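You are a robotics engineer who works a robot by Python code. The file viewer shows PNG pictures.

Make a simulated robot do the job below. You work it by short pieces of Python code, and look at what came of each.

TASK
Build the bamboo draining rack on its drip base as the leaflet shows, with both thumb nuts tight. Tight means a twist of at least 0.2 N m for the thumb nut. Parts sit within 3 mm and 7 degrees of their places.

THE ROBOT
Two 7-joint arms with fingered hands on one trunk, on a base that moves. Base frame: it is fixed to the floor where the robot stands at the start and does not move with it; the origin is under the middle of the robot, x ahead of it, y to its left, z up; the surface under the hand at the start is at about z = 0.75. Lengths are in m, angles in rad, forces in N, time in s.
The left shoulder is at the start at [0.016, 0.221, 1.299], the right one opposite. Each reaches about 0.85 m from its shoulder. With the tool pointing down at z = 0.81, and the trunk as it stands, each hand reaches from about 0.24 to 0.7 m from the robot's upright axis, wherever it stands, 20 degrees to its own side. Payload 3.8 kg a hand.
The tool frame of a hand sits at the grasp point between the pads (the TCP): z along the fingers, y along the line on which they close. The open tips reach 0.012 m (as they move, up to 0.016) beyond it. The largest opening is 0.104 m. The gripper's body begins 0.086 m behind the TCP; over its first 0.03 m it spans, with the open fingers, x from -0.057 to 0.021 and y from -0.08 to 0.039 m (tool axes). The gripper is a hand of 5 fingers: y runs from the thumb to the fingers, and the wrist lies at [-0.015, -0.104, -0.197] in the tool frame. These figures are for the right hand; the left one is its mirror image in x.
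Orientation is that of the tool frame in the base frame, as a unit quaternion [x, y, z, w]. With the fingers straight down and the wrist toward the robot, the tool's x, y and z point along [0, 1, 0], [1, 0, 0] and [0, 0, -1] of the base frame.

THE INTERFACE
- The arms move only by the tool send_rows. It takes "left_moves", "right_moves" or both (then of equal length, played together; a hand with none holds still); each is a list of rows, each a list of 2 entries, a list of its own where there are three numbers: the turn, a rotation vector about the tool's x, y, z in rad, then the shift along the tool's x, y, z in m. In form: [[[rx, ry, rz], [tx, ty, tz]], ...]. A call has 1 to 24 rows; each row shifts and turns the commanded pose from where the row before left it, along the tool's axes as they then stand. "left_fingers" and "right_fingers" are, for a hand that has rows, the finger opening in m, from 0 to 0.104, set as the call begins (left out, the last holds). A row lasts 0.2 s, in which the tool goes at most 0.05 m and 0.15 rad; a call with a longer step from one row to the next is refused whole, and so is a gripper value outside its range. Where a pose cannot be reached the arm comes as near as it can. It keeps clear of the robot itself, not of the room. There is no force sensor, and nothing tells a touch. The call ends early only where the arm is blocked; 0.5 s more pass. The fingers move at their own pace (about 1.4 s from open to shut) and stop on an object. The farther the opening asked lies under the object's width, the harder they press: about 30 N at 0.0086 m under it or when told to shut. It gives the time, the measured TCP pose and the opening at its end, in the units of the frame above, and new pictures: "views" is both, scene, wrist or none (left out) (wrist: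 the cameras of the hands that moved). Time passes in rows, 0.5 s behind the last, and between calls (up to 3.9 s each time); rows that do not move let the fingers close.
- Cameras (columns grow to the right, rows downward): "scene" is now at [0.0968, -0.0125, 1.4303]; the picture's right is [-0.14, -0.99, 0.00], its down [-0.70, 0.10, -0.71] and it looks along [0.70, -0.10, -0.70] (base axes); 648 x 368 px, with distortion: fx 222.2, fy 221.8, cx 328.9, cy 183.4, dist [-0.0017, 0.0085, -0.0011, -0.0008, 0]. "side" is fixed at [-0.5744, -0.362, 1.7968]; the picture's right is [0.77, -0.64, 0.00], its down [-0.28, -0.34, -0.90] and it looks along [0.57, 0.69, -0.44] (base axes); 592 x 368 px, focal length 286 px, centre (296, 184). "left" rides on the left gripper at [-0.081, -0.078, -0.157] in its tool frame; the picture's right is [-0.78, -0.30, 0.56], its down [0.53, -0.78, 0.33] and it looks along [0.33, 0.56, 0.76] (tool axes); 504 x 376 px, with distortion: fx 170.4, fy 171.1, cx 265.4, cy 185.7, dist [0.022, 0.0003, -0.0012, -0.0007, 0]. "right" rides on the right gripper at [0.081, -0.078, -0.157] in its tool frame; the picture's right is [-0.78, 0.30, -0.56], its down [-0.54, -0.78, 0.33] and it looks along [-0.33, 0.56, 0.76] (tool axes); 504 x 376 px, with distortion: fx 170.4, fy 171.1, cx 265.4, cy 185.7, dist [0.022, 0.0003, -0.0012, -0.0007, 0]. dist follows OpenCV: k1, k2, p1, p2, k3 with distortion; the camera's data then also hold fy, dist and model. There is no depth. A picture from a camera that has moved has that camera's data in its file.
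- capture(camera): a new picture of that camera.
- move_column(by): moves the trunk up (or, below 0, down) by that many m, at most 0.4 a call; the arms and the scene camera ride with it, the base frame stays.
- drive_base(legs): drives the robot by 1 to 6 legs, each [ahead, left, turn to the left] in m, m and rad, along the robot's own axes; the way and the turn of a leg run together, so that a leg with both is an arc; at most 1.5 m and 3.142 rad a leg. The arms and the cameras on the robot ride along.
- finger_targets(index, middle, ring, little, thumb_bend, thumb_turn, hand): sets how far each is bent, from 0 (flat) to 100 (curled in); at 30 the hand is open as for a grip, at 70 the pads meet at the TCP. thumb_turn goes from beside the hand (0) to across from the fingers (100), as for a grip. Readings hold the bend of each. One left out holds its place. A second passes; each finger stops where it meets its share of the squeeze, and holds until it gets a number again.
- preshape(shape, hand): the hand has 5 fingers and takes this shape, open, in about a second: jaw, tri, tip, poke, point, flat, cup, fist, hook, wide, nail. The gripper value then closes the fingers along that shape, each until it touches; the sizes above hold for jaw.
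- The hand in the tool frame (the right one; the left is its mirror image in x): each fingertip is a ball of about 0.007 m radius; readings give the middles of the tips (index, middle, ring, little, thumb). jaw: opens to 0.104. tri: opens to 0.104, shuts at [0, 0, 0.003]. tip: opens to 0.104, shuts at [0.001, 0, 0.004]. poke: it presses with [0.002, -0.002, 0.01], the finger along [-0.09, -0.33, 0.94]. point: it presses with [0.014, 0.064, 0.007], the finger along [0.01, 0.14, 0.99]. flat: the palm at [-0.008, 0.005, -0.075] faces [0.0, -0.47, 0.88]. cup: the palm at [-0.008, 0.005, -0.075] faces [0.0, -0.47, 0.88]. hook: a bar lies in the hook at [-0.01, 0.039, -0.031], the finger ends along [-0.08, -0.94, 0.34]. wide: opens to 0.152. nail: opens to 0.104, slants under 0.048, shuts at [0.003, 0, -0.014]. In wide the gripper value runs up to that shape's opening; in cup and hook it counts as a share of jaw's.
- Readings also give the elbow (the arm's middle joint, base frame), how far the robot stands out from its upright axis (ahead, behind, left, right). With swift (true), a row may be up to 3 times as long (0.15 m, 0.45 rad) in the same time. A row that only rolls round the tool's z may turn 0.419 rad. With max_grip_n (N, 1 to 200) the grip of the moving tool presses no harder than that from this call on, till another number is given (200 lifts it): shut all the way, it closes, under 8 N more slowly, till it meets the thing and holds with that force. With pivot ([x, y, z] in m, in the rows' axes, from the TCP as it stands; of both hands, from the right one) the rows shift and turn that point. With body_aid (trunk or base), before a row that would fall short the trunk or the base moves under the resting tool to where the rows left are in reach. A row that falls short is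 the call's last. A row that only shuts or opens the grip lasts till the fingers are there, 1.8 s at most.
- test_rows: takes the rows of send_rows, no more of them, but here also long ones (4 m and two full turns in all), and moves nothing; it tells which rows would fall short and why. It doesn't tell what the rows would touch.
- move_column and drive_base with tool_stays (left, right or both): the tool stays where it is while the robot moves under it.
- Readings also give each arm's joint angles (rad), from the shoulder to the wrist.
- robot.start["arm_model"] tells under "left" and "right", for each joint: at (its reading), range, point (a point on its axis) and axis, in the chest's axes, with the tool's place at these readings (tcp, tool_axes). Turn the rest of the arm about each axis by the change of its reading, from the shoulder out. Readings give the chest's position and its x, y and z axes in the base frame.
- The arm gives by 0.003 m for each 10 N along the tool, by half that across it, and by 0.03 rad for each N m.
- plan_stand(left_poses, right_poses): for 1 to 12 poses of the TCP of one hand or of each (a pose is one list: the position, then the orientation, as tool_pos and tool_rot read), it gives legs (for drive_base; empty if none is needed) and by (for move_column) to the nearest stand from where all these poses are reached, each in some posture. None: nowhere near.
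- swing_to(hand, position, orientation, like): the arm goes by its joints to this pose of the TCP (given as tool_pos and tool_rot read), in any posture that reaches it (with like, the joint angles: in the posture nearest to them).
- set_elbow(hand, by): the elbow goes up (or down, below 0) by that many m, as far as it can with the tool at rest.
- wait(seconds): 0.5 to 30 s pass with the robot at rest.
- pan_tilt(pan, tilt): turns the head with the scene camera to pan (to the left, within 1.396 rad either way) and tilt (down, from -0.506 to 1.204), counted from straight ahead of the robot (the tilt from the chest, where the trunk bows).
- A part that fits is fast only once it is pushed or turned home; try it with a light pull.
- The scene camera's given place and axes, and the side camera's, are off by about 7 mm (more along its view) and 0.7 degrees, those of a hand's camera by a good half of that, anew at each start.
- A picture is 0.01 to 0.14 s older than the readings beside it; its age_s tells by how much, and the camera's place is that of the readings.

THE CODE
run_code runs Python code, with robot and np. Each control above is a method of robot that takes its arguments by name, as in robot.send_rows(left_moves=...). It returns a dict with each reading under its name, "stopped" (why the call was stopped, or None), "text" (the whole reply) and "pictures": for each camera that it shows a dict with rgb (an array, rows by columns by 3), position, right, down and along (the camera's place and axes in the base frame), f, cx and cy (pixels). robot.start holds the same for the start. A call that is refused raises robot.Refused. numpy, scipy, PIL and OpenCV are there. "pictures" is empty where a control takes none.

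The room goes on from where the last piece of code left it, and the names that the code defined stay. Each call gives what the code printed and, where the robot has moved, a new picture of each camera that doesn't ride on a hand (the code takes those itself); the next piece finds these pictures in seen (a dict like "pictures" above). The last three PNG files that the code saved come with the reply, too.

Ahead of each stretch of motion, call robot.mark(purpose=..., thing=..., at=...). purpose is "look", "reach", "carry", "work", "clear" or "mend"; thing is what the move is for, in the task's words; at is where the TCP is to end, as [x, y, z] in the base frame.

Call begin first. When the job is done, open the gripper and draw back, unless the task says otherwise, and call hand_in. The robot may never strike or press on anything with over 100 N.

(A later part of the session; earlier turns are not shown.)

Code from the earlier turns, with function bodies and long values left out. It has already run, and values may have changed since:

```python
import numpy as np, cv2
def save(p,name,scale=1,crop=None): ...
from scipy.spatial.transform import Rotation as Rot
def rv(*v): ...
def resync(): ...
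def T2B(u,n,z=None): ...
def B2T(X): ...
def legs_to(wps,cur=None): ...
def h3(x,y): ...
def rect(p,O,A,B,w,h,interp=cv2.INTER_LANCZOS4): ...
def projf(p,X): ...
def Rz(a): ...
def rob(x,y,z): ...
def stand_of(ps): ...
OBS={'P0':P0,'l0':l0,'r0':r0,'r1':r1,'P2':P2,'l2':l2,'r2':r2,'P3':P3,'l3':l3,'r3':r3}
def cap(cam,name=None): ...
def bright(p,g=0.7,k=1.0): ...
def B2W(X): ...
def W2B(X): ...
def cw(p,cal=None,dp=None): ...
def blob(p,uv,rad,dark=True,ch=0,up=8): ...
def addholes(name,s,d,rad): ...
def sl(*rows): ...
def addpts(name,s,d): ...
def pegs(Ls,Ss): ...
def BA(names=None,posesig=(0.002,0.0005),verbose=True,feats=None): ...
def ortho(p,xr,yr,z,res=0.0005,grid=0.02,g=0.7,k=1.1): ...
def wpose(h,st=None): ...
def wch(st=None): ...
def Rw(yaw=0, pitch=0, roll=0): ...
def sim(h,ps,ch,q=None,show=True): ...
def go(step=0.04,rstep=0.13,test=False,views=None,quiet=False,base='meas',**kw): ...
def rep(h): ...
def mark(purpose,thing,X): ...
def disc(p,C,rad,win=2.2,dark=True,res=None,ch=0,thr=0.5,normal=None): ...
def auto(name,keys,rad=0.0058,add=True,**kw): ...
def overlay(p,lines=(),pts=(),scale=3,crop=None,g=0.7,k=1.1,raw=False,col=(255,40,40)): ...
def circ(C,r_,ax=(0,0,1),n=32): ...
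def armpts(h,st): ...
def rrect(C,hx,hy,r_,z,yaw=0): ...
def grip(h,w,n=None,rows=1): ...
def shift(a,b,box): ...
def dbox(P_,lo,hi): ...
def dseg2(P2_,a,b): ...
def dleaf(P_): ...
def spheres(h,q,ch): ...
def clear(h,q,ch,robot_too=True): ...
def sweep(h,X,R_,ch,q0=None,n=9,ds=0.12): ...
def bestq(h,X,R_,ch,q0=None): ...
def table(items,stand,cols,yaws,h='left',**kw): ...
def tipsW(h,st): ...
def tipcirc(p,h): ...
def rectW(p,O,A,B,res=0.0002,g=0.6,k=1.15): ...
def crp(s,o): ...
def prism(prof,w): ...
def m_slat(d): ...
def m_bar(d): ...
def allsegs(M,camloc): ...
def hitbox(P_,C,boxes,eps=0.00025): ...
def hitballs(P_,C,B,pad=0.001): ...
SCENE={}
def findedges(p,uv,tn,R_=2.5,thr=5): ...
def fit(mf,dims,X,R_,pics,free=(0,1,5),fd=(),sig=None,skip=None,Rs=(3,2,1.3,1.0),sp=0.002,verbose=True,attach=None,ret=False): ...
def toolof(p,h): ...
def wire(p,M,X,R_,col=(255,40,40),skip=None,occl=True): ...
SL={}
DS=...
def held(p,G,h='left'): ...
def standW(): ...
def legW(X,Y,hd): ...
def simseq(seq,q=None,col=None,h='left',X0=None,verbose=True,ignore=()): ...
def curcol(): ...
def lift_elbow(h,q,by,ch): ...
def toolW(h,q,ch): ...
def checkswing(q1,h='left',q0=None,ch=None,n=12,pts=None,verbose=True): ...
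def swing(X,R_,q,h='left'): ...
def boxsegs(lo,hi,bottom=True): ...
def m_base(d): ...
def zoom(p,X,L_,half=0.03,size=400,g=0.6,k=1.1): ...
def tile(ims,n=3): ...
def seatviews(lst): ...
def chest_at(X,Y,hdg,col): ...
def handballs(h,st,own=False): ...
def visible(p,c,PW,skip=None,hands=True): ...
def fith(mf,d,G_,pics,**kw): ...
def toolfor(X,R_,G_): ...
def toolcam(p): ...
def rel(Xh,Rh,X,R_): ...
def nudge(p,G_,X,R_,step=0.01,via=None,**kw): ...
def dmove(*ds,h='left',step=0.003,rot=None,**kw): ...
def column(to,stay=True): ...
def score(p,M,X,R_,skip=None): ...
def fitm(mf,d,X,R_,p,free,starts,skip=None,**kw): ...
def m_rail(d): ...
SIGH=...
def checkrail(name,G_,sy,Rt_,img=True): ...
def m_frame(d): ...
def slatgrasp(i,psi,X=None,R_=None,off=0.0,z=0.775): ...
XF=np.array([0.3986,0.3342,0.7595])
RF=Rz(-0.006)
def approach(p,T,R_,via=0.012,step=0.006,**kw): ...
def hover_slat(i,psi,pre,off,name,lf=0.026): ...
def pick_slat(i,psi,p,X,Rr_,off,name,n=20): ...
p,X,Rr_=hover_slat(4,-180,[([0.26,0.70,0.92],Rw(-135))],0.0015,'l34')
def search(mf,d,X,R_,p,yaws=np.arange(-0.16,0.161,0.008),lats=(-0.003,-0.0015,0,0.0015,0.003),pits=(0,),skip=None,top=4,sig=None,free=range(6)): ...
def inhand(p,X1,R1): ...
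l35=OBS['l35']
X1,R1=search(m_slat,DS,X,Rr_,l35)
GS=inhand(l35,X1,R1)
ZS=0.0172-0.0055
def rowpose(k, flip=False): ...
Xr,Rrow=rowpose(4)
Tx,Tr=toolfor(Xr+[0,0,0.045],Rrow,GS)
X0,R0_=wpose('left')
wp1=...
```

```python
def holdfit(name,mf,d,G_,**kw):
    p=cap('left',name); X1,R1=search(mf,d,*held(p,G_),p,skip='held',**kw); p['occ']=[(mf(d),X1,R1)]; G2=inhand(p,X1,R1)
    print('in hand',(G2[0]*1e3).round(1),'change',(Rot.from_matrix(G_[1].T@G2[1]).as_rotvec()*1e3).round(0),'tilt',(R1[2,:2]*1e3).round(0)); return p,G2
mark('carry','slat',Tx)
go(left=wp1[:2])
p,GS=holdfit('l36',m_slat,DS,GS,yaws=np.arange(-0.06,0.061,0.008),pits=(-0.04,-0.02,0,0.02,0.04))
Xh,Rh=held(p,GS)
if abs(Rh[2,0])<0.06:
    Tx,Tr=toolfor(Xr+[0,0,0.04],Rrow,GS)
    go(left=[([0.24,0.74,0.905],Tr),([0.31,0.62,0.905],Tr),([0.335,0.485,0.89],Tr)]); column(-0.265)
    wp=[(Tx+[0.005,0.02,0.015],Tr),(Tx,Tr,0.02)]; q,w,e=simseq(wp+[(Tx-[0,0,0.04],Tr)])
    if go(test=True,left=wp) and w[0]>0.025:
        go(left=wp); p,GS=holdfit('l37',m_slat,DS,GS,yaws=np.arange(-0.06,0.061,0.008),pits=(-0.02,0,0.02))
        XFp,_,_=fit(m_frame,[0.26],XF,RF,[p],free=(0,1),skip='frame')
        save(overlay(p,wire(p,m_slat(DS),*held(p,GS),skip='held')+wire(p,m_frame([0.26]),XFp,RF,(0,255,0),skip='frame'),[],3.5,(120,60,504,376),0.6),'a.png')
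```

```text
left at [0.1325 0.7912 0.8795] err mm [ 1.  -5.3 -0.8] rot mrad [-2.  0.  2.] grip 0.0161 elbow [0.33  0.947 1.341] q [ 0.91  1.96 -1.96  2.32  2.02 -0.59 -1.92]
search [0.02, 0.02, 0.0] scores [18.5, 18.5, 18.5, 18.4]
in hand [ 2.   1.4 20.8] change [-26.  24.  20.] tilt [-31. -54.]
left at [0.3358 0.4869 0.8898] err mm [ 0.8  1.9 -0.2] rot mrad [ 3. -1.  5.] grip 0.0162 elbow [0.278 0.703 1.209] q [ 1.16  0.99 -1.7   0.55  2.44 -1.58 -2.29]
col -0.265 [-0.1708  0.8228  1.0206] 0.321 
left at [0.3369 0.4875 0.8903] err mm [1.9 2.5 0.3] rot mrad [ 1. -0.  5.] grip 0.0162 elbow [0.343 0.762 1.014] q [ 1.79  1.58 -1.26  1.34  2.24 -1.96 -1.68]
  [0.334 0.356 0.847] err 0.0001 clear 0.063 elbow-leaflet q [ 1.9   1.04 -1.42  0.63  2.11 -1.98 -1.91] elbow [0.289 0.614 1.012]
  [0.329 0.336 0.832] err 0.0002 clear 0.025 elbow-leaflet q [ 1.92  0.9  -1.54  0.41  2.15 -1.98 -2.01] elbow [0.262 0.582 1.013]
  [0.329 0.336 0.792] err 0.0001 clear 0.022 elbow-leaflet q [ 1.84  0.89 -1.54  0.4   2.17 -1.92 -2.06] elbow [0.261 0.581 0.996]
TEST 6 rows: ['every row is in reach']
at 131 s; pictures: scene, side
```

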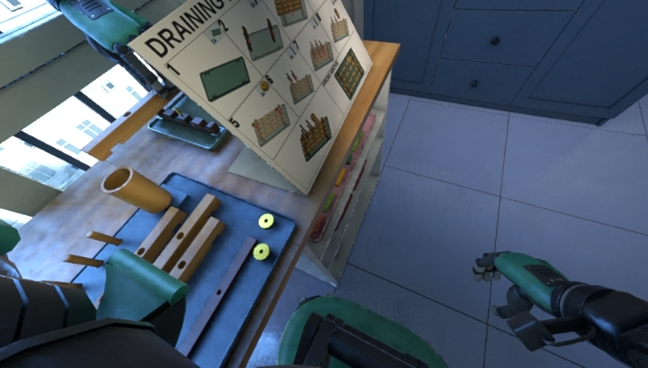

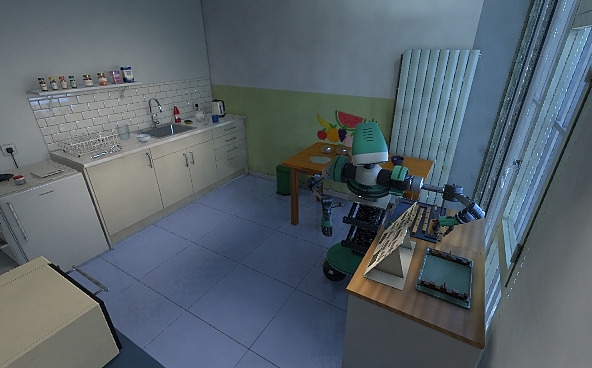

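```python
wp=[(Tx+[0.005,0.02,0.012],Tr),(Tx,Tr,0.02)]
q,w,e=simseq([-0.29]+wp+[(Tx-[0,0,0.04],Tr)])
if w[0]>0.03:
    column(-0.29); q,w,e=simseq(wp+[(Tx-[0,0,0.04],Tr)])
    if go(test=True,left=wp) and w[0]>0.025:
        go(left=wp); p,GS=holdfit('l37',m_slat,DS,GS,yaws=np.arange(-0.06,0.061,0.008),pits=(-0.02,0,0.02))
        XFp,_,_=fit(m_frame,[0.26],XF,RF,[p],free=(0,1),skip='frame')
        save(overlay(p,wire(p,m_slat(DS),*held(p,GS),skip='held')+wire(p,m_frame([0.26]),XFp,RF,(0,255,0),skip='frame'),[],3.5,(120,60,504,376),0.6),'a.png')
```

```text
-0.29 err 0.0002 clear 0.086 wrist-window q [ 0.89  1.66 -0.31  1.36  2.33 -1.98 -1.67] elbow [0.343 0.761 1.006]
  [0.334 0.356 0.844] err 0.0002 clear 0.057 elbow-leaflet q [-0.63  2.19  0.49  0.72  2.83 -1.84 -2.07] elbow [0.282 0.61  1.053]
  [0.329 0.336 0.832] err 0.0002 clear 0.027 elbow-leaflet q [-0.79  2.25  0.61  0.56  2.83 -1.87 -2.08] elbow [0.269 0.586 1.034]
  [0.329 0.336 0.792] err 0.0000 clear 0.026 elbow-leaflet q [-0.86  2.23  0.63  0.59  2.83 -1.81 -2.12] elbow [0.272 0.585 1.018]
at 131 s; pictures: none, as the robot has not moved
```

```python
Tx,Tr=toolfor(Xr+[0,0,0.04],Rrow@rv(-0.025,0,0),GS); print(Tx,Rot.from_matrix(Tr@Rw(-180).T).as_rotvec())
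w1=[(Tx+[0.005,0.04,0.012],Tr)]
q,w,e=simseq(w1+[-0.29,(Tx,Tr),(Tx-[0,0,0.04],Tr)])
if w[0]>0.033 and go(test=True,left=w1):
    go(left=w1); column(-0.29); wp=[(Tx,Tr,0.02)]; q,w,e=simseq(wp+[(Tx-[0,0,0.04],Tr)])
    if go(test=True,left=wp) and w[0]>0.025:
        go(left=wp); p,GS=holdfit('l37',m_slat,DS,GS,yaws=np.arange(-0.06,0.061,0.008),pits=(-0.02,0,0.02))
        XFp,_,_=fit(m_frame,[0.26],XF,RF,[p],free=(0,1),skip='frame')
        save(overlay(p,wire(p,m_slat(DS),*held(p,GS),skip='held')+wire(p,m_frame([0.26]),XFp,RF,(0,255,0),skip='frame'),[],3.5,(120,60,504,376),0.6),'a.png')
```

```text
[0.3288 0.336  0.832 ] [ 0.022   0.0345 -0.0943]
  [0.334 0.376 0.844] err 0.0001 clear 0.065 elbow-cup q [ 1.8   1.16 -1.29  0.85  2.07 -1.95 -1.82] elbow [0.309 0.646 1.002]
  -0.29 err 0.0002 clear 0.047 elbow-cup q [ 1.95  1.21 -1.37  0.91  2.11 -1.98 -1.77] elbow [0.315 0.646 0.984]
  [0.329 0.336 0.832] err 0.0001 clear 0.051 elbow-cup q [ 2.01  1.01 -1.5   0.61  2.12 -1.98 -1.89] elbow [0.284 0.596 0.992]
  [0.329 0.336 0.792] err 0.0000 clear 0.046 elbow-cup q [ 1.93  1.02 -1.51  0.64  2.15 -1.91 -1.93] elbow [0.286 0.599 0.977]
TEST 4 rows: ['every row is in reach']
left at [0.3351 0.3735 0.8403] err mm [ 1.2 -2.5 -3.7] rot mrad [ 6. -1.  2.] grip 0.0162 elbow [0.303 0.641 1.005] q [ 1.87  1.14 -1.41  0.81  2.11 -1.94 -1.85]
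col -0.29 [-0.1699  0.8108  0.9905] 0.368 
left at [0.335  0.3734 0.8402] err mm [ 1.1 -2.5 -3.8] rot mrad [ 6. -1.  2.] grip 0.0163 elbow [0.313 0.64  0.985] q [ 1.95  1.19 -1.37  0.87  2.1  -1.98 -1.79]
  [0.329 0.336 0.832] err 0.0001 clear 0.051 elbow-leaflet q [ 2.01  1.01 -1.5   0.61  2.12 -1.98 -1.89] elbow [0.283 0.596 0.992]
  [0.329 0.336 0.792] err 0.0000 clear 0.046 elbow-cup q [ 1.93  1.02 -1.51  0.64  2.15 -1.91 -1.93] elbow [0.286 0.599 0.977]
TEST 2 rows: ['every row is in reach']
left at [0.3295 0.3335 0.833 ] err mm [ 0.6 -2.5  1. ] rot mrad [-2.  1. -8.] grip 0.0163 elbow [0.276 0.587 0.988] q [ 1.97  0.98 -1.37  0.57  2.03 -2.02 -1.9 ]
search [-0.044, 0.0, -0.002] scores [13.6, 13.6, 13.6, 13.5]
in hand [ 3.   1.3 20.6] change [ 53.  -4. -49.] tilt [ 1. 29.]
fit d [ 0.6 -0.3  0.   0.   0.   0. ] dims [260.] sd [0.1 0. ] n/med [(513, 0.43)]
at 135 s; pictures: scene, side, a.png
```

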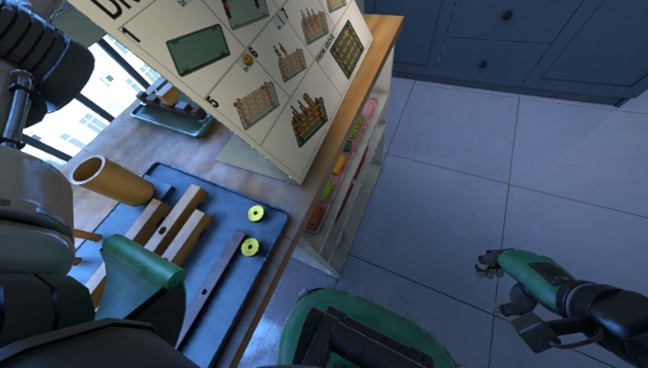

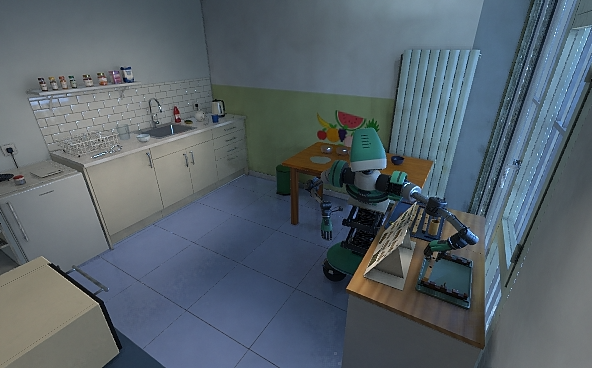

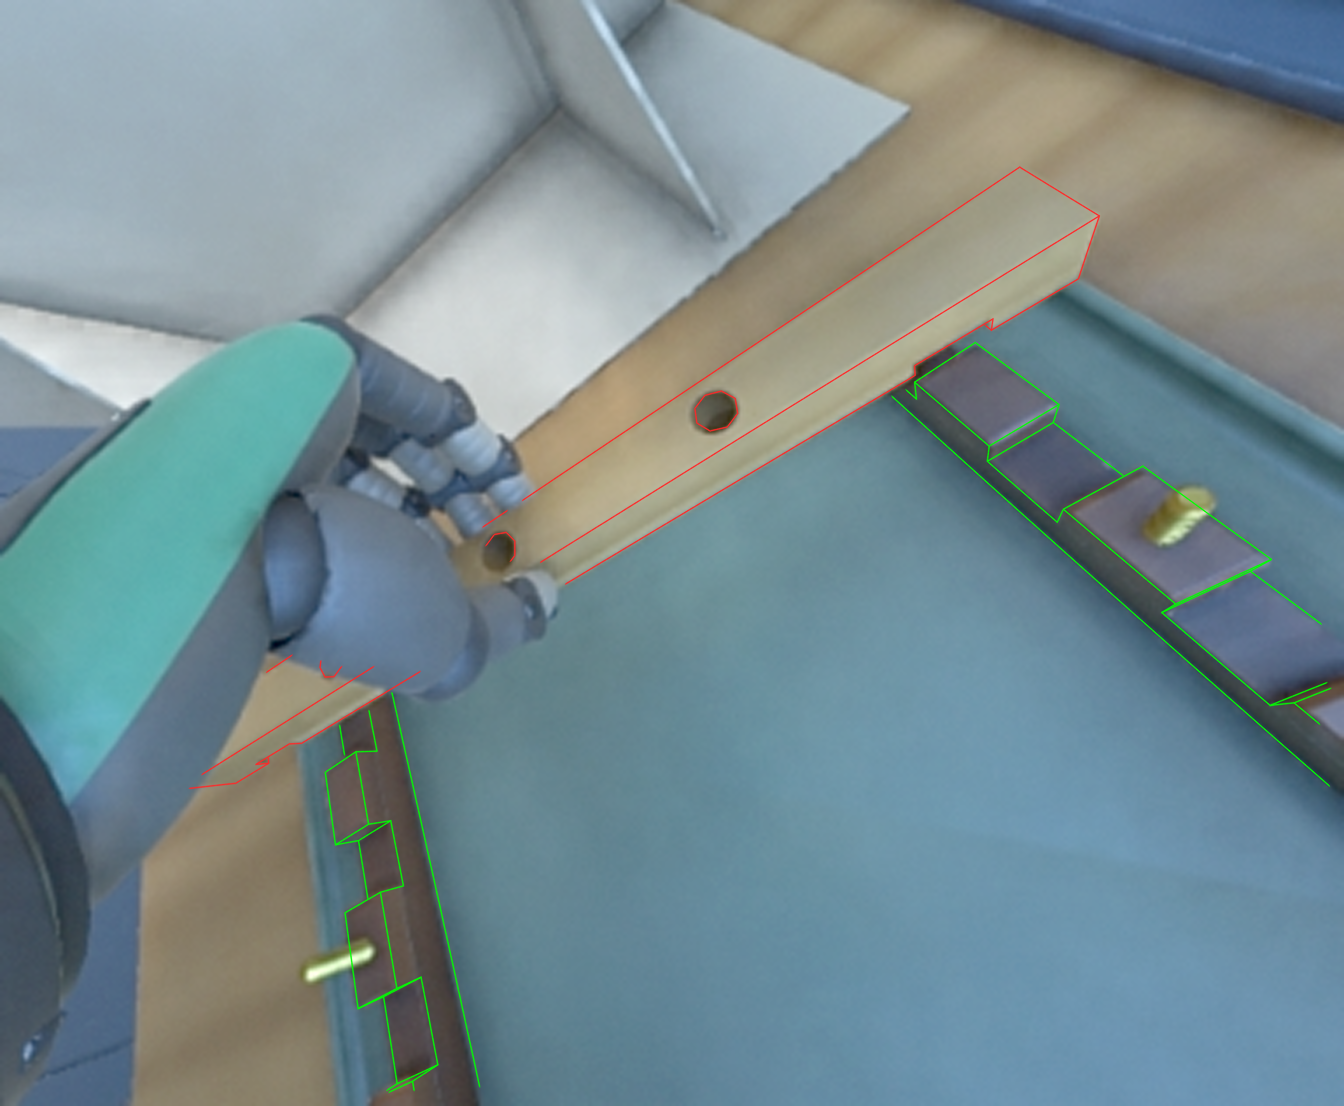

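```python
def checkslat(name,G_,k,flip=False,img=True,yaws=np.arange(-0.04,0.041,0.008),pits=(-0.02,0,0.02),p=None):
    if p is None: p,G_=holdfit(name,m_slat,DS,G_,yaws=yaws,pits=pits)
    Xf,Rf,_=fit(m_frame,[0.26],XF,RF,[p],free=(0,1,2,5),skip='frame',sig=[.003,.003,.001,.01,.01,.005])
    Xh,Rh=held(p,G_); Xs_=Xf+Rf@[(2.5-k)*0.048,0,ZS]; Rs_=Rf@Rz(np.pi/2+(np.pi if flip else 0)); s=-1 if flip else 1
    for nm,x in(('left ',0.13),('right',-0.13)): print(nm,'end off (X,Y,z) mm',((Rf.T@(Xh+Rh@[s*x,0,0]-Xs_)-[0,x,0])*1e3).round(1))
    print('roll',(Rot.from_matrix(Rs_.T@Rh).as_rotvec()[0]*1e3).round(0))
    if img:
        L_=wire(p,m_slat(DS),Xh,Rh,skip='held')+wire(p,m_frame([0.26]),Xf,Rf,(0,255,0),skip='frame')
        save(np.vstack([tile([zoom(p,Xs_+[0,y,0.015],L,0.04,450) for y in(0.13,-0.13)],2) for L in(L_,[])]),'a.png')
    return p,G_,Xs_,Rs_
p,GS,Xs_,Rs_=checkslat(None,GS,4,p=OBS['l37'],img=False)
nudge(p,GS,Xs_+[0,0,0.016],Rs_@rv(0.01,0,0),0.012)
p,GS,Xs_,Rs_=checkslat('l38',GS,4)
```

```text
fit d [ 0.9 -0.4  1.   0.   0.  -1.8] dims [260.] sd [0.1 0.  0.1 0.5] n/med [(518, 0.25)]
left  end off (X,Y,z) mm [ 8.5 -4.2 39.8]
right end off (X,Y,z) mm [-5.6 -3.8 39.4]
roll 29.0
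nudge [ -1.9   4.2 -23.6] [ -2. -19.  54.]
left at [0.3281 0.3408 0.8094] err mm [ 0.6  3.1 -0. ] rot mrad [-2.  5.  8.] grip 0.0163 elbow [0.298 0.612 0.975] q [ 1.89  1.09 -1.34  0.76  2.07 -1.9  -1.8 ]
search [0.0, 0.0, 0.0] scores [15.8, 15.8, 15.8, 15.8]
in hand [ 3.   1.6 21.3] change [11.  1. -1.] tilt [-0. 24.]
fit d [ 0.6  1.6  0.7  0.   0.  -2.2] dims [260.] sd [0.1 0.  0.1 0.5] n/med [(466, 0.28)]
left  end off (X,Y,z) mm [-0.8  1.7 16. ]
right end off (X,Y,z) mm [ 0.5  1.7 16.2]
roll 24.0
at 136 s; pictures: scene, side, a.png
```

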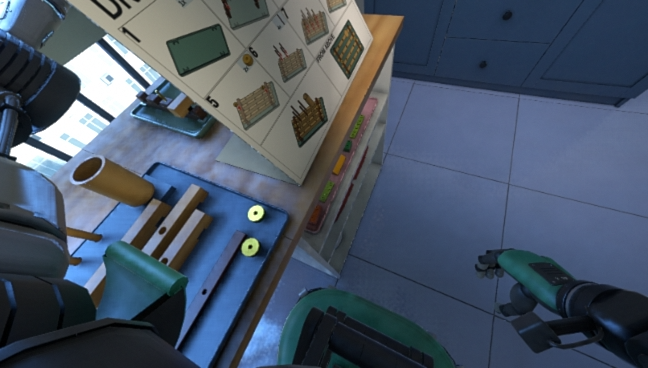

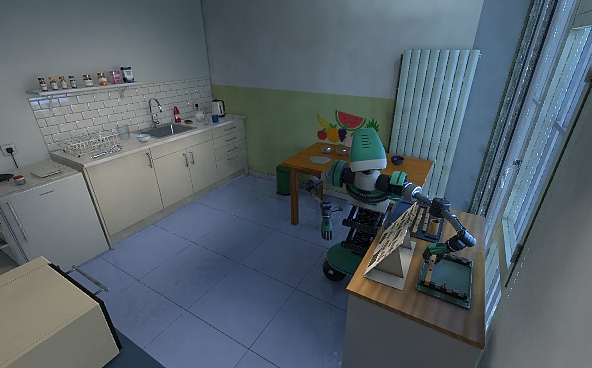

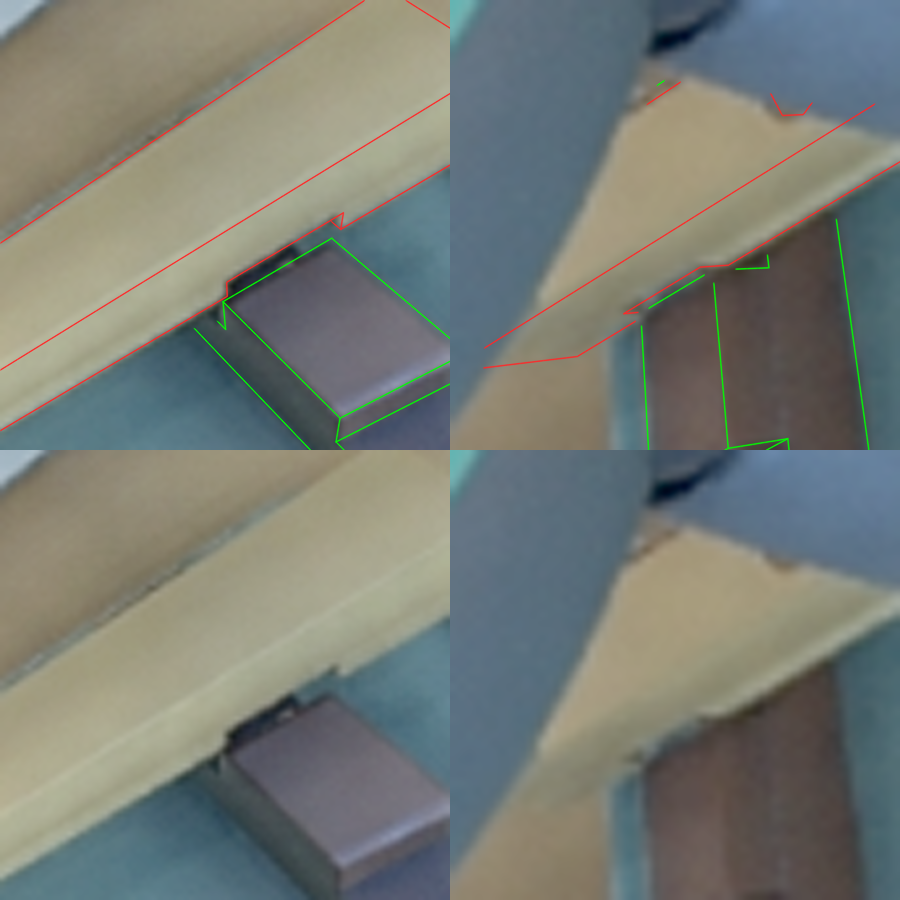

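```python
mark('carry','slat',wpose('left')[0]-[0,0,0.017])
nudge(p,GS,Xs_+[0,0,-0.001],Rs_@rv(0.015,0,0),0.004,via=0.0155)
p,GS,Xs_,Rs_=checkslat('l39',GS,4)
```

```text
nudge [ -0.1  -1.7 -17.1] [ 0. -9. -5.]
left at [0.3264 0.3386 0.7974] err mm [-1.6 -0.5  5.1] rot mrad [-0.  1. -5.] grip 0.017 elbow [0.296 0.612 0.97 ] q [ 1.86  1.08 -1.34  0.75  2.06 -1.89 -1.83]
search [0.008, 0.02, 0.0] scores [19.3, 19.2, 17.4, 17.4]
in hand [ 3.3  0.6 18.8] change [-20.  56.  19.] tilt [-60.  -1.]
fit d [-0.4  0.4  0.6  0.   0.  -1.3] dims [260.] sd [0.1 0.  0.1 0.4] n/med [(418, 0.26)]
left  end off (X,Y,z) mm [-1.3  0.3 -1.8]
right end off (X,Y,z) mm [ 2.4  0.7 13.8]
roll -2.0
at 137 s; pictures: scene, side, a.png
```

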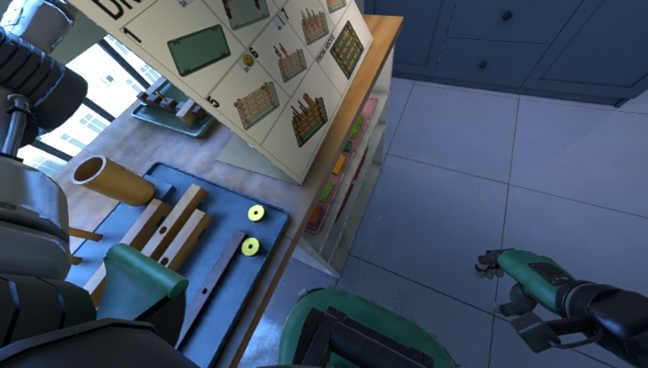

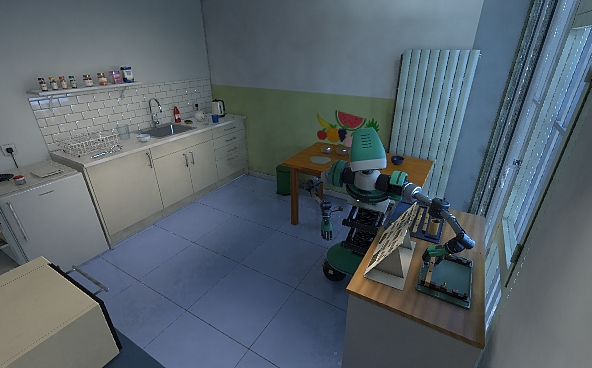

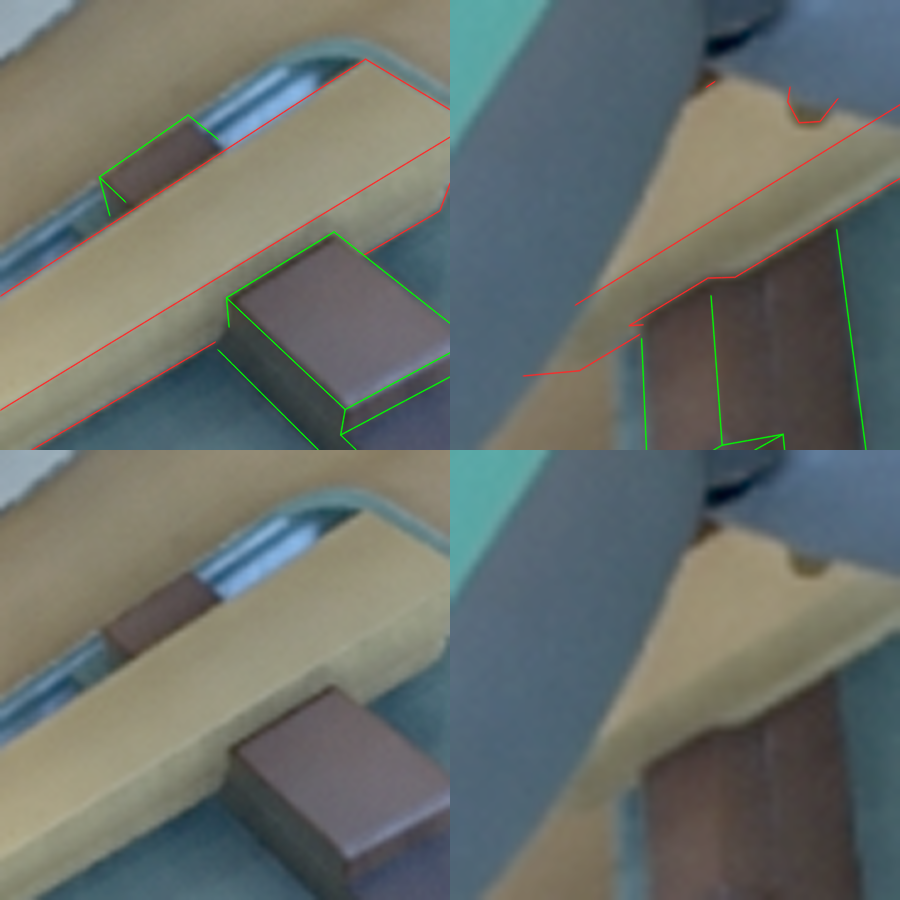

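```python
mark('work','slat',wpose('left')[0]+[-0.001,0,-0.006])
dmove((0,0,0.002),(-0.002,0,0,0,0,-0.006),(0,0,-0.002))
p,GS,Xs_,Rs_=checkslat('l40',GS,4,pits=(-0.06,-0.04,-0.02,0,0.02,0.04,0.06))
```

```text
left at [0.3255 0.3371 0.7902] err mm [-0.6 -1.9 -2.1] rot mrad [ 2. -0.  4.] grip 0.017 elbow [0.294 0.613 0.966] q [ 1.85  1.08 -1.34  0.76  2.06 -1.88 -1.83]
search [-0.008, -0.04, 0.0] scores [20.2, 20.2, 20.2, 20.2]
in hand [ 2.7  1.1 20. ] change [ 13. -45.  -8.] tilt [-8. 10.]
fit d [-0.7  0.6 -0.3  0.   0.   1. ] dims [260.] sd [0.1 0.  0.1 0.4] n/med [(424, 0.24)]
left  end off (X,Y,z) mm [-1.4  0.3 -1.7]
right end off (X,Y,z) mm [-0.6  0.3  0.5]
roll 10.0
at 138 s; pictures: scene, side, a.png
```

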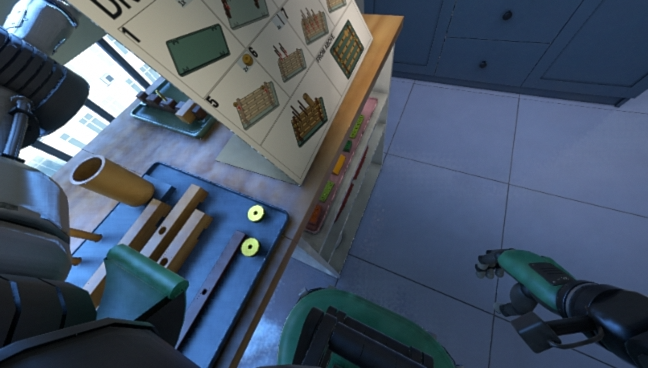

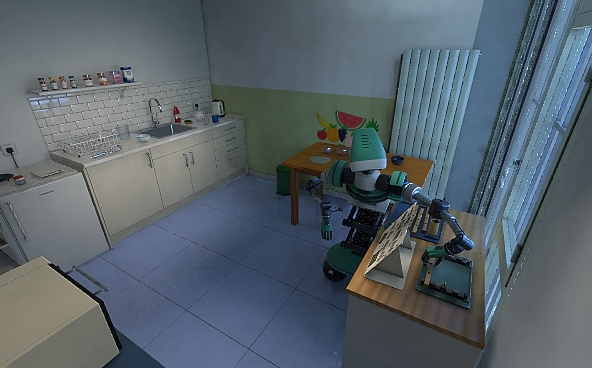

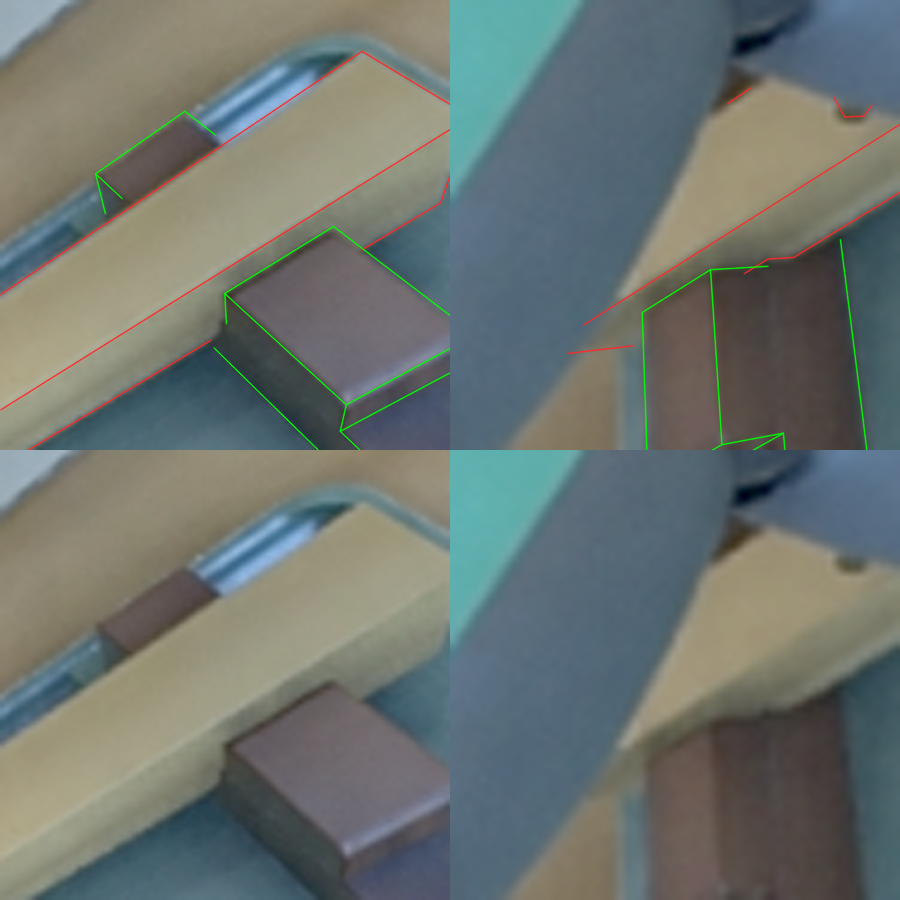

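```python
dmove((0,0,-0.0025))
p,GS,Xs_,Rs_=checkslat('l41',GS,4,img=False)
X0,R0_=wpose('left'); mark('clear','slat',X0+[0.005,0.04,0.05])
grip('left',0.03)
go(left=[(X0+[0,0,0.025],R0_,0.013),(X0+[0.006,0.04,0.052],R0_)])
def placed(name,k,flip=False):
    p=cap('left',name); Xr,Rr_=rowpose(k,flip); X1,R1,_=fit(m_slat,DS,Xr,Rr_,[p],free=range(6),sig=SIGH,verbose=False); p['occ']=[(m_slat(DS),X1,R1)]
    checkslat(None,inhand(p,X1,R1),k,flip,p=p); SCENE[f'row{k}']=(m_slat(DS),Xr,Rr_); return p
p=placed('l42',4)
T3,R3=slatgrasp(3,-180,off=0.002)
simseq([-0.265,([0.335,0.485,0.89],Rw(-183)),0.0,([0.29,0.66,0.90],Rw(-180)),(T3+[0,0,0.07],R3),(T3,R3)]);
simseq([-0.15,([0.335,0.50,0.89],Rw(-183)),0.0,([0.29,0.66,0.90],Rw(-180)),(T3+[0,0,0.07],R3),(T3,R3)]);
simseq([([0.35,0.42,0.87],Rw(-130)),0.0,([0.29,0.66,0.90],Rw(-160)),(T3+[0,0,0.07],R3),(T3,R3)]);
```

```text
left at [0.3242 0.3383 0.792 ] err mm [-1.9 -0.7  2.2] rot mrad [ 0. -0.  2.] grip 0.017 elbow [0.298 0.614 0.969] q [ 1.84  1.08 -1.34  0.77  2.06 -1.87 -1.82]
search [0.0, 0.0, 0.0] scores [20.0, 20.0, 20.0, 20.0]
in hand [ 2.8  0.9 19.9] change [-11.  -3.  -2.] tilt [-8. -1.]
fit d [-0.5 -0.8  0.4  0.   0.   1. ] dims [260.] sd [0.1 0.  0.1 0.4] n/med [(424, 0.27)]
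left  end off (X,Y,z) mm [-1.4  0.8 -2.1]
right end off (X,Y,z) mm [-0.7  0.8 -0. ]
roll -1.0
left grip 0.0296 bend [59.0, 59.0, 59.0, 58.0, 58.0, 100.0] tips [[-6.2, 21.4, 3.9], [11.1, 21.8, 3.8], [27.2, 21.1, -0.2], [41.2, 25.2, -11.8], [0.3, -22.7, 2.9]]
left at [0.3285 0.3767 0.8438] err mm [-1.7 -1.6 -0.2] rot mrad [-1. -6. -6.] grip 0.029 elbow [0.321 0.657 0.982] q [ 1.97  1.25 -1.38  1.    2.12 -1.93 -1.7 ]
fit d [ 0.3 -1.   0.   0.   0.   0.1] dims [260.] sd [0.1 0.1 0.1 0.5] n/med [(667, 0.33)]
left  end off (X,Y,z) mm [-0.8  0.4 -1.2]
right end off (X,Y,z) mm [-0.5  0.4  0. ]
roll -0.0
  -0.265 err 0.0001 clear 0.052 elbow-cup q [ 1.88  1.22 -1.42  0.95  2.13 -1.87 -1.77] elbow [0.316 0.659 1.009]
  [0.335 0.485 0.89 ] err 0.0000 clear 0.074 elbow-cup q [ 1.93  1.61 -1.37  1.42  2.2  -1.91 -1.63] elbow [0.345 0.771 1.013]
  0.0 err 0.0002 clear 0.098 wrist-window q [ 1.23  1.08 -1.82  0.73  2.47 -1.43 -2.22] elbow [0.296 0.722 1.235]
  [0.29 0.66 0.9 ] err 0.0001 clear 0.091 palm-leaflet q [ 1.24  1.75 -1.88  1.68  2.3  -1.1  -2.07] elbow [0.343 0.9   1.3  ]
  [0.155 0.809 0.845] err 0.0000 clear 0.111 wrist-handle q [ 1.05  1.92 -2.17  2.18  2.1  -0.56 -2.06] elbow [0.334 0.946 1.324]
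  [0.155 0.809 0.775] err 0.0002 clear 0.055 palm-table q [ 1.16  1.63 -2.45  1.96  2.45 -0.39 -2.37] elbow [0.344 0.881 1.278]
  -0.15 err 0.0002 clear 0.059 elbow-leaflet q [ 1.52  0.83 -1.53  0.33  2.18 -1.77 -2.13] elbow [0.249 0.62  1.095]
  [0.335 0.5   0.89 ] err 0.0001 clear 0.098 wrist-window q [ 1.52  1.52 -1.5   1.32  2.22 -1.61 -1.87] elbow [0.342 0.791 1.133]
  0.0 err 0.0001 clear 0.098 wrist-window q [ 1.17  1.16 -1.69  0.84  2.39 -1.41 -2.19] elbow [0.307 0.742 1.237]
  [0.29 0.66 0.9 ] err 0.0001 clear 0.093 palm-leaflet q [ 1.1   1.75 -1.77  1.68  2.33 -1.08 -2.08] elbow [0.344 0.895 1.305]
  [0.155 0.809 0.845] err 0.0000 clear 0.111 wrist-handle q [ 0.91  1.89 -2.07  2.18  2.17 -0.52 -2.11] elbow [0.336 0.933 1.33 ]
  [0.155 0.809 0.775] err 0.0002 clear 0.055 palm-table q [ 0.99  1.62 -2.28  1.96  2.48 -0.38 -2.39] elbow [0.344 0.877 1.279]
  [0.35 0.42 0.87] err 0.0000 clear 0.048 elbow-cup q [ 1.98  1.74 -1.35  1.57  2.05 -1.4  -0.85] elbow [0.344 0.797 0.982]
  0.0 err 0.0002 clear 0.099 elbow-longpegs q [ 1.24  1.16 -1.9   0.9   2.71 -0.8  -1.57] elbow [0.309 0.743 1.242]
  [0.29 0.66 0.9 ] err 0.0000 clear 0.094 wrist-handle q [ 1.27  1.86 -1.95  1.77  2.37 -0.9  -1.87] elbow [0.339 0.929 1.307]
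  [0.155 0.809 0.845] err 0.0000 clear 0.113 wrist-handle q [ 1.08  1.92 -2.2   2.18  2.08 -0.57 -2.05] elbow [0.333 0.949 1.323]
  [0.155 0.809 0.775] err 0.0002 clear 0.055 palm-table q [ 1.2   1.63 -2.49  1.96  2.44 -0.39 -2.36] elbow [0.344 0.882 1.278]
at 142 s; pictures: scene, side, a.png
```

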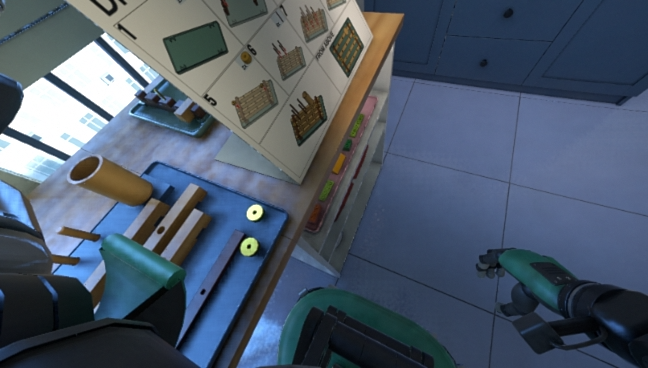

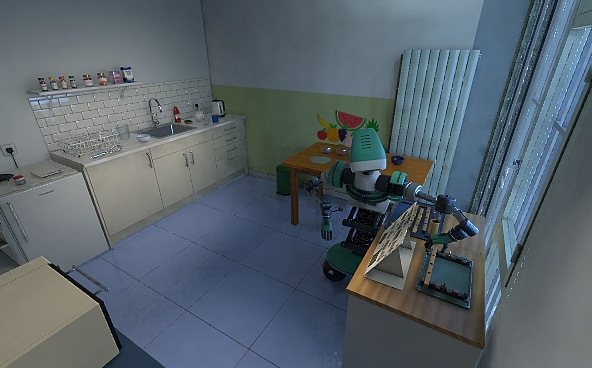

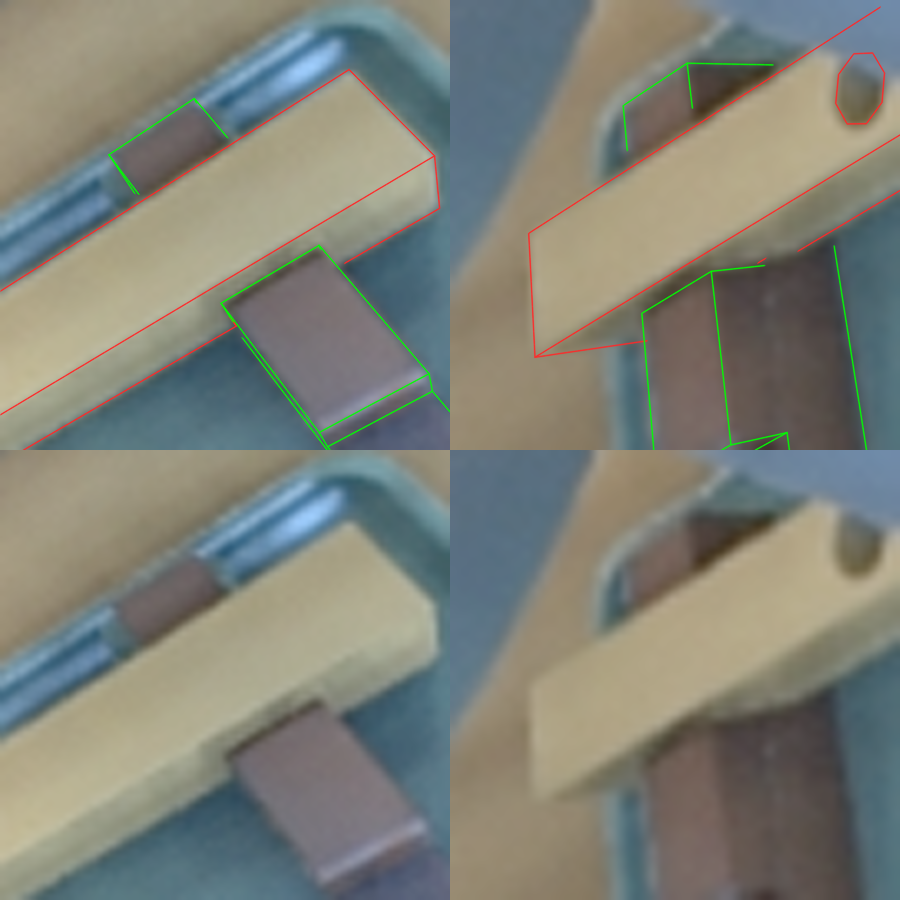

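```python
T1,R1_=slatgrasp(1,-180,off=0.0); print(T1)
Xr,Rrow=rowpose(3); Tz=Xr+[0,-0.003,0.021]
seq=[([0.34,0.47,0.875],Rw(-170)),0.0,([0.29,0.66,0.90],Rw(-178)),(T1+[0,0,0.07],R1_),(T1,R1_),(T1+[0,0,0.13],R1_),([0.32,0.75,0.93],Rw(-120)),([0.345,0.70,0.93],Rw(-50)),([0.375,0.50,0.89],Rw(0))]
for col in(-0.1,-0.14):
    simseq(seq+[col,(Tz+[0,0,0.04],Rw(0)),(Tz,Rw(0))]);
```

```text
[0.2394 0.8207 0.775 ]
  [0.34  0.47  0.875] err 0.0000 clear 0.049 elbow-cup q [ 1.99  1.66 -1.34  1.44  2.2  -1.82 -1.44] elbow [0.345 0.774 0.983]
  0.0 err 0.0002 clear 0.091 wrist-window q [ 1.21  1.06 -1.86  0.68  2.61 -1.31 -2.11] elbow [0.292 0.72  1.229]
  [0.29 0.66 0.9 ] err 0.0001 clear 0.095 palm-leaflet q [ 1.28  1.77 -1.92  1.69  2.3  -1.09 -2.04] elbow [0.343 0.904 1.299]
  [0.239 0.821 0.845] err 0.0000 clear 0.099 wrist-longpegs q [ 1.18  2.02 -2.23  1.96  2.27 -0.79 -2.31] elbow [0.324 0.976 1.326]
  [0.239 0.821 0.775] err 0.0001 clear 0.038 wrist-longpegs q [ 1.29  1.74 -2.54  1.75  2.59 -0.62 -2.58] elbow [0.342 0.911 1.286]
  [0.239 0.821 0.905] err 0.0001 clear 0.056 wrist-longpegs q [ 1.06  2.19 -2.01  2.11  2.24 -0.9  -2.23] elbow [0.304 1.006 1.364]
  [0.32 0.75 0.93] err 0.0000 clear 0.142 wrist-handle q [ 1.13  2.31 -1.99  2.03  2.59 -0.55 -1.73] elbow [0.285 1.035 1.368]
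  [0.345 0.7   0.93 ] err 0.0002 clear 0.147 wrist-handle q [ 0.12  2.18 -1.34  2.31  2.83  0.6  -0.51] elbow [0.307 0.879 1.444]
  [0.375 0.5   0.89 ] err 0.0884 clear 0.103 cam-leaflet q [-1.1   2.54 -0.42  1.47  2.83 -0.16  1.14] elbow [0.228 0.65  1.375]
  -0.1 err 0.1013 clear 0.104 palm-window q [-0.6   2.54 -0.63  1.7   2.83 -0.19  0.97] elbow [0.233 0.678 1.352]
  [0.375 0.331 0.832] err 0.1010 clear 0.032 wrist-leaflet q [-1.12  2.54  0.18  1.13  1.76 -0.87  2.01] elbow [0.214 0.607 1.246]
  [0.375 0.331 0.792] err 0.0347 clear 0.032 wrist-leaflet q [-1.12  2.54  0.12  1.21  1.71 -0.76  2.12] elbow [0.216 0.608 1.245]
  [0.34  0.47  0.875] err 0.0000 clear 0.049 elbow-cup q [ 1.99  1.66 -1.34  1.44  2.2  -1.82 -1.44] elbow [0.345 0.774 0.983]
  0.0 err 0.0002 clear 0.091 wrist-window q [ 1.21  1.06 -1.86  0.68  2.61 -1.31 -2.11] elbow [0.292 0.72  1.229]
  [0.29 0.66 0.9 ] err 0.0001 clear 0.095 palm-leaflet q [ 1.28  1.77 -1.92  1.69  2.3  -1.09 -2.04] elbow [0.343 0.904 1.299]
  [0.239 0.821 0.845] err 0.0000 clear 0.099 wrist-longpegs q [ 1.18  2.02 -2.23  1.96  2.27 -0.79 -2.31] elbow [0.324 0.976 1.326]
  [0.239 0.821 0.775] err 0.0001 clear 0.038 wrist-longpegs q [ 1.29  1.74 -2.54  1.75  2.59 -0.62 -2.58] elbow [0.342 0.911 1.286]
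  [0.239 0.821 0.905] err 0.0001 clear 0.056 wrist-longpegs q [ 1.06  2.19 -2.01  2.11  2.24 -0.9  -2.23] elbow [0.304 1.006 1.364]
  [0.32 0.75 0.93] err 0.0000 clear 0.142 wrist-handle q [ 1.13  2.31 -1.99  2.03  2.59 -0.55 -1.73] elbow [0.285 1.035 1.368]
  [0.345 0.7   0.93 ] err 0.0002 clear 0.147 wrist-handle q [ 0.12  2.18 -1.34  2.31  2.83  0.6  -0.51] elbow [0.307 0.879 1.444]
  [0.375 0.5   0.89 ] err 0.0884 clear 0.103 cam-leaflet q [-1.1   2.54 -0.42  1.47  2.83 -0.16  1.14] elbow [0.228 0.65  1.375]
  -0.14 err 0.1097 clear 0.098 palm-window q [-0.41  2.54 -0.69  1.74  2.83 -0.26  0.9 ] elbow [0.234 0.695 1.333]
  [0.375 0.331 0.832] err 0.1086 clear 0.031 wrist-leaflet q [-0.98  2.54  0.14  1.18  1.79 -0.93  1.96] elbow [0.215 0.604 1.227]
  [0.375 0.331 0.792] err 0.0000 clear 0.034 wrist-leaflet q [-1.11  2.54  0.19  1.11  1.77 -0.9   2.  ] elbow [0.214 0.595 1.198]
at 142 s; pictures: none, as the robot has not moved
```

```python
for col in(-0.10,-0.13):
    print('col',col)
    seq=[([0.34,0.42,0.87],Rw(-170)),col,([0.29,0.66,0.90],Rw(-178)),(T3+[0,0,0.07],R3),(T3,R3),(T3+[0,0,0.03],R3),(T3+[0.04,-0.02,0.12],R3),([0.31,0.70,0.915],Rw(-130)),([0.36,0.64,0.915],Rw(-60)),([0.385,0.50,0.89],Rw(-10))]
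    simseq(seq+[(Tz+[0,0,0.05],Rw(0)),(Tz,Rw(0))]);
```

```text
col -0.1
  [0.34 0.42 0.87] err 0.0000 clear 0.049 elbow-cup q [ 1.99  1.49 -1.35  1.26  2.16 -1.82 -1.46] elbow [0.341 0.725 0.985]
  -0.1 err 0.0001 clear 0.088 elbow-cup q [ 1.45  1.17 -1.66  0.84  2.35 -1.44 -1.89] elbow [0.309 0.709 1.157]
  [0.29 0.66 0.9 ] err 0.0001 clear 0.091 palm-leaflet q [ 1.43  2.03 -1.7   1.91  2.22 -1.34 -1.87] elbow [0.325 0.948 1.215]
  [0.155 0.809 0.845] err 0.0000 clear 0.110 wrist-handle q [ 1.27  2.43 -2.04  2.47  1.95 -0.97 -1.97] elbow [0.262 1.037 1.263]
  [0.155 0.809 0.775] err 0.0000 clear 0.055 palm-table q [ 1.34  2.2  -2.28  2.3   1.89 -0.78 -1.99] elbow [0.299 0.998 1.227]
  [0.155 0.809 0.805] err 0.0000 clear 0.070 palm-table q [ 1.3   2.3  -2.17  2.38  1.9  -0.86 -1.97] elbow [0.285 1.016 1.243]
  [0.195 0.789 0.895] err 0.0000 clear 0.103 palm-table q [ 1.3   2.49 -1.82  2.42  2.11 -1.19 -1.98] elbow [0.25  1.048 1.267]
  [0.31  0.7   0.915] err 0.0000 clear 0.109 wrist-handle q [ 1.35  2.43 -1.73  2.12  2.32 -0.9  -1.44] elbow [0.263 1.039 1.254]
  [0.36  0.64  0.915] err 0.0001 clear 0.113 wrist-handle q [ 0.24  2.49 -1.23  2.33  2.59  0.26 -0.27] elbow [0.25  0.864 1.408]
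  [0.385 0.5   0.89 ] err 0.0840 clear 0.083 cam-leaflet q [-0.56  2.54 -0.66  1.78  2.83 -0.04  0.78] elbow [0.233 0.685 1.359]
  [0.375 0.331 0.842] err 0.0931 clear 0.033 wrist-leaflet q [-1.12  2.54  0.19  1.11  1.77 -0.9   1.98] elbow [0.214 0.607 1.246]
  [0.375 0.331 0.792] err 0.0347 clear 0.032 wrist-leaflet q [-1.12  2.54  0.12  1.21  1.71 -0.76  2.12] elbow [0.216 0.608 1.245]
col -0.13
  [0.34 0.42 0.87] err 0.0000 clear 0.049 elbow-cup q [ 1.99  1.49 -1.35  1.26  2.16 -1.82 -1.46] elbow [0.341 0.725 0.985]
  -0.13 err 0.0001 clear 0.083 elbow-cup q [ 1.53  1.24 -1.64  0.94  2.31 -1.47 -1.82] elbow [0.319 0.719 1.138]
  [0.29 0.66 0.9 ] err 0.0000 clear 0.091 palm-leaflet q [ 1.53  2.09 -1.65  1.95  2.22 -1.43 -1.82] elbow [0.318 0.958 1.181]
  [0.155 0.809 0.845] err 0.0111 clear 0.110 wrist-handle q [ 1.34  2.54 -1.97  2.48  2.02 -1.12 -2.  ] elbow [0.239 1.052 1.233]
  [0.155 0.809 0.775] err 0.0020 clear 0.055 palm-table q [ 1.38  2.36 -2.21  2.39  1.86 -0.91 -1.98] elbow [0.273 1.024 1.206]
  [0.155 0.809 0.805] err 0.0000 clear 0.070 palm-table q [ 1.35  2.45 -2.11  2.46  1.9  -0.99 -1.97] elbow [0.256 1.039 1.222]
  [0.195 0.789 0.895] err 0.0046 clear 0.103 palm-table q [ 0.91  2.54 -1.57  2.45  2.43 -1.04 -2.2 ] elbow [0.241 0.994 1.322]
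  [0.31  0.7   0.915] err 0.0039 clear 0.115 wrist-handle q [ 0.95  2.5  -1.53  2.15  2.76 -0.8  -1.74] elbow [0.25  0.993 1.311]
  [0.36  0.64  0.915] err 0.0019 clear 0.119 wrist-handle q [ 0.98  2.48 -1.46  2.36  1.11 -0.38  0.9 ] elbow [0.252 0.995 1.306]
  [0.385 0.5   0.89 ] err 0.0001 clear 0.063 cam-leaflet q [ 1.15  1.71 -1.28  1.98  0.88 -1.42  1.82] elbow [0.344 0.845 1.175]
  [0.375 0.331 0.842] err 0.0000 clear 0.031 wrist-leaflet q [ 1.27  1.   -1.24  1.16  0.74 -1.53  1.76] elbow [0.283 0.671 1.092]
  [0.375 0.331 0.792] err 0.0000 clear 0.032 wrist-leaflet q [ 1.2   0.94 -1.27  1.07  0.72 -1.43  1.8 ] elbow [0.272 0.665 1.074]
at 142 s; pictures: none, as the robot has not moved
```

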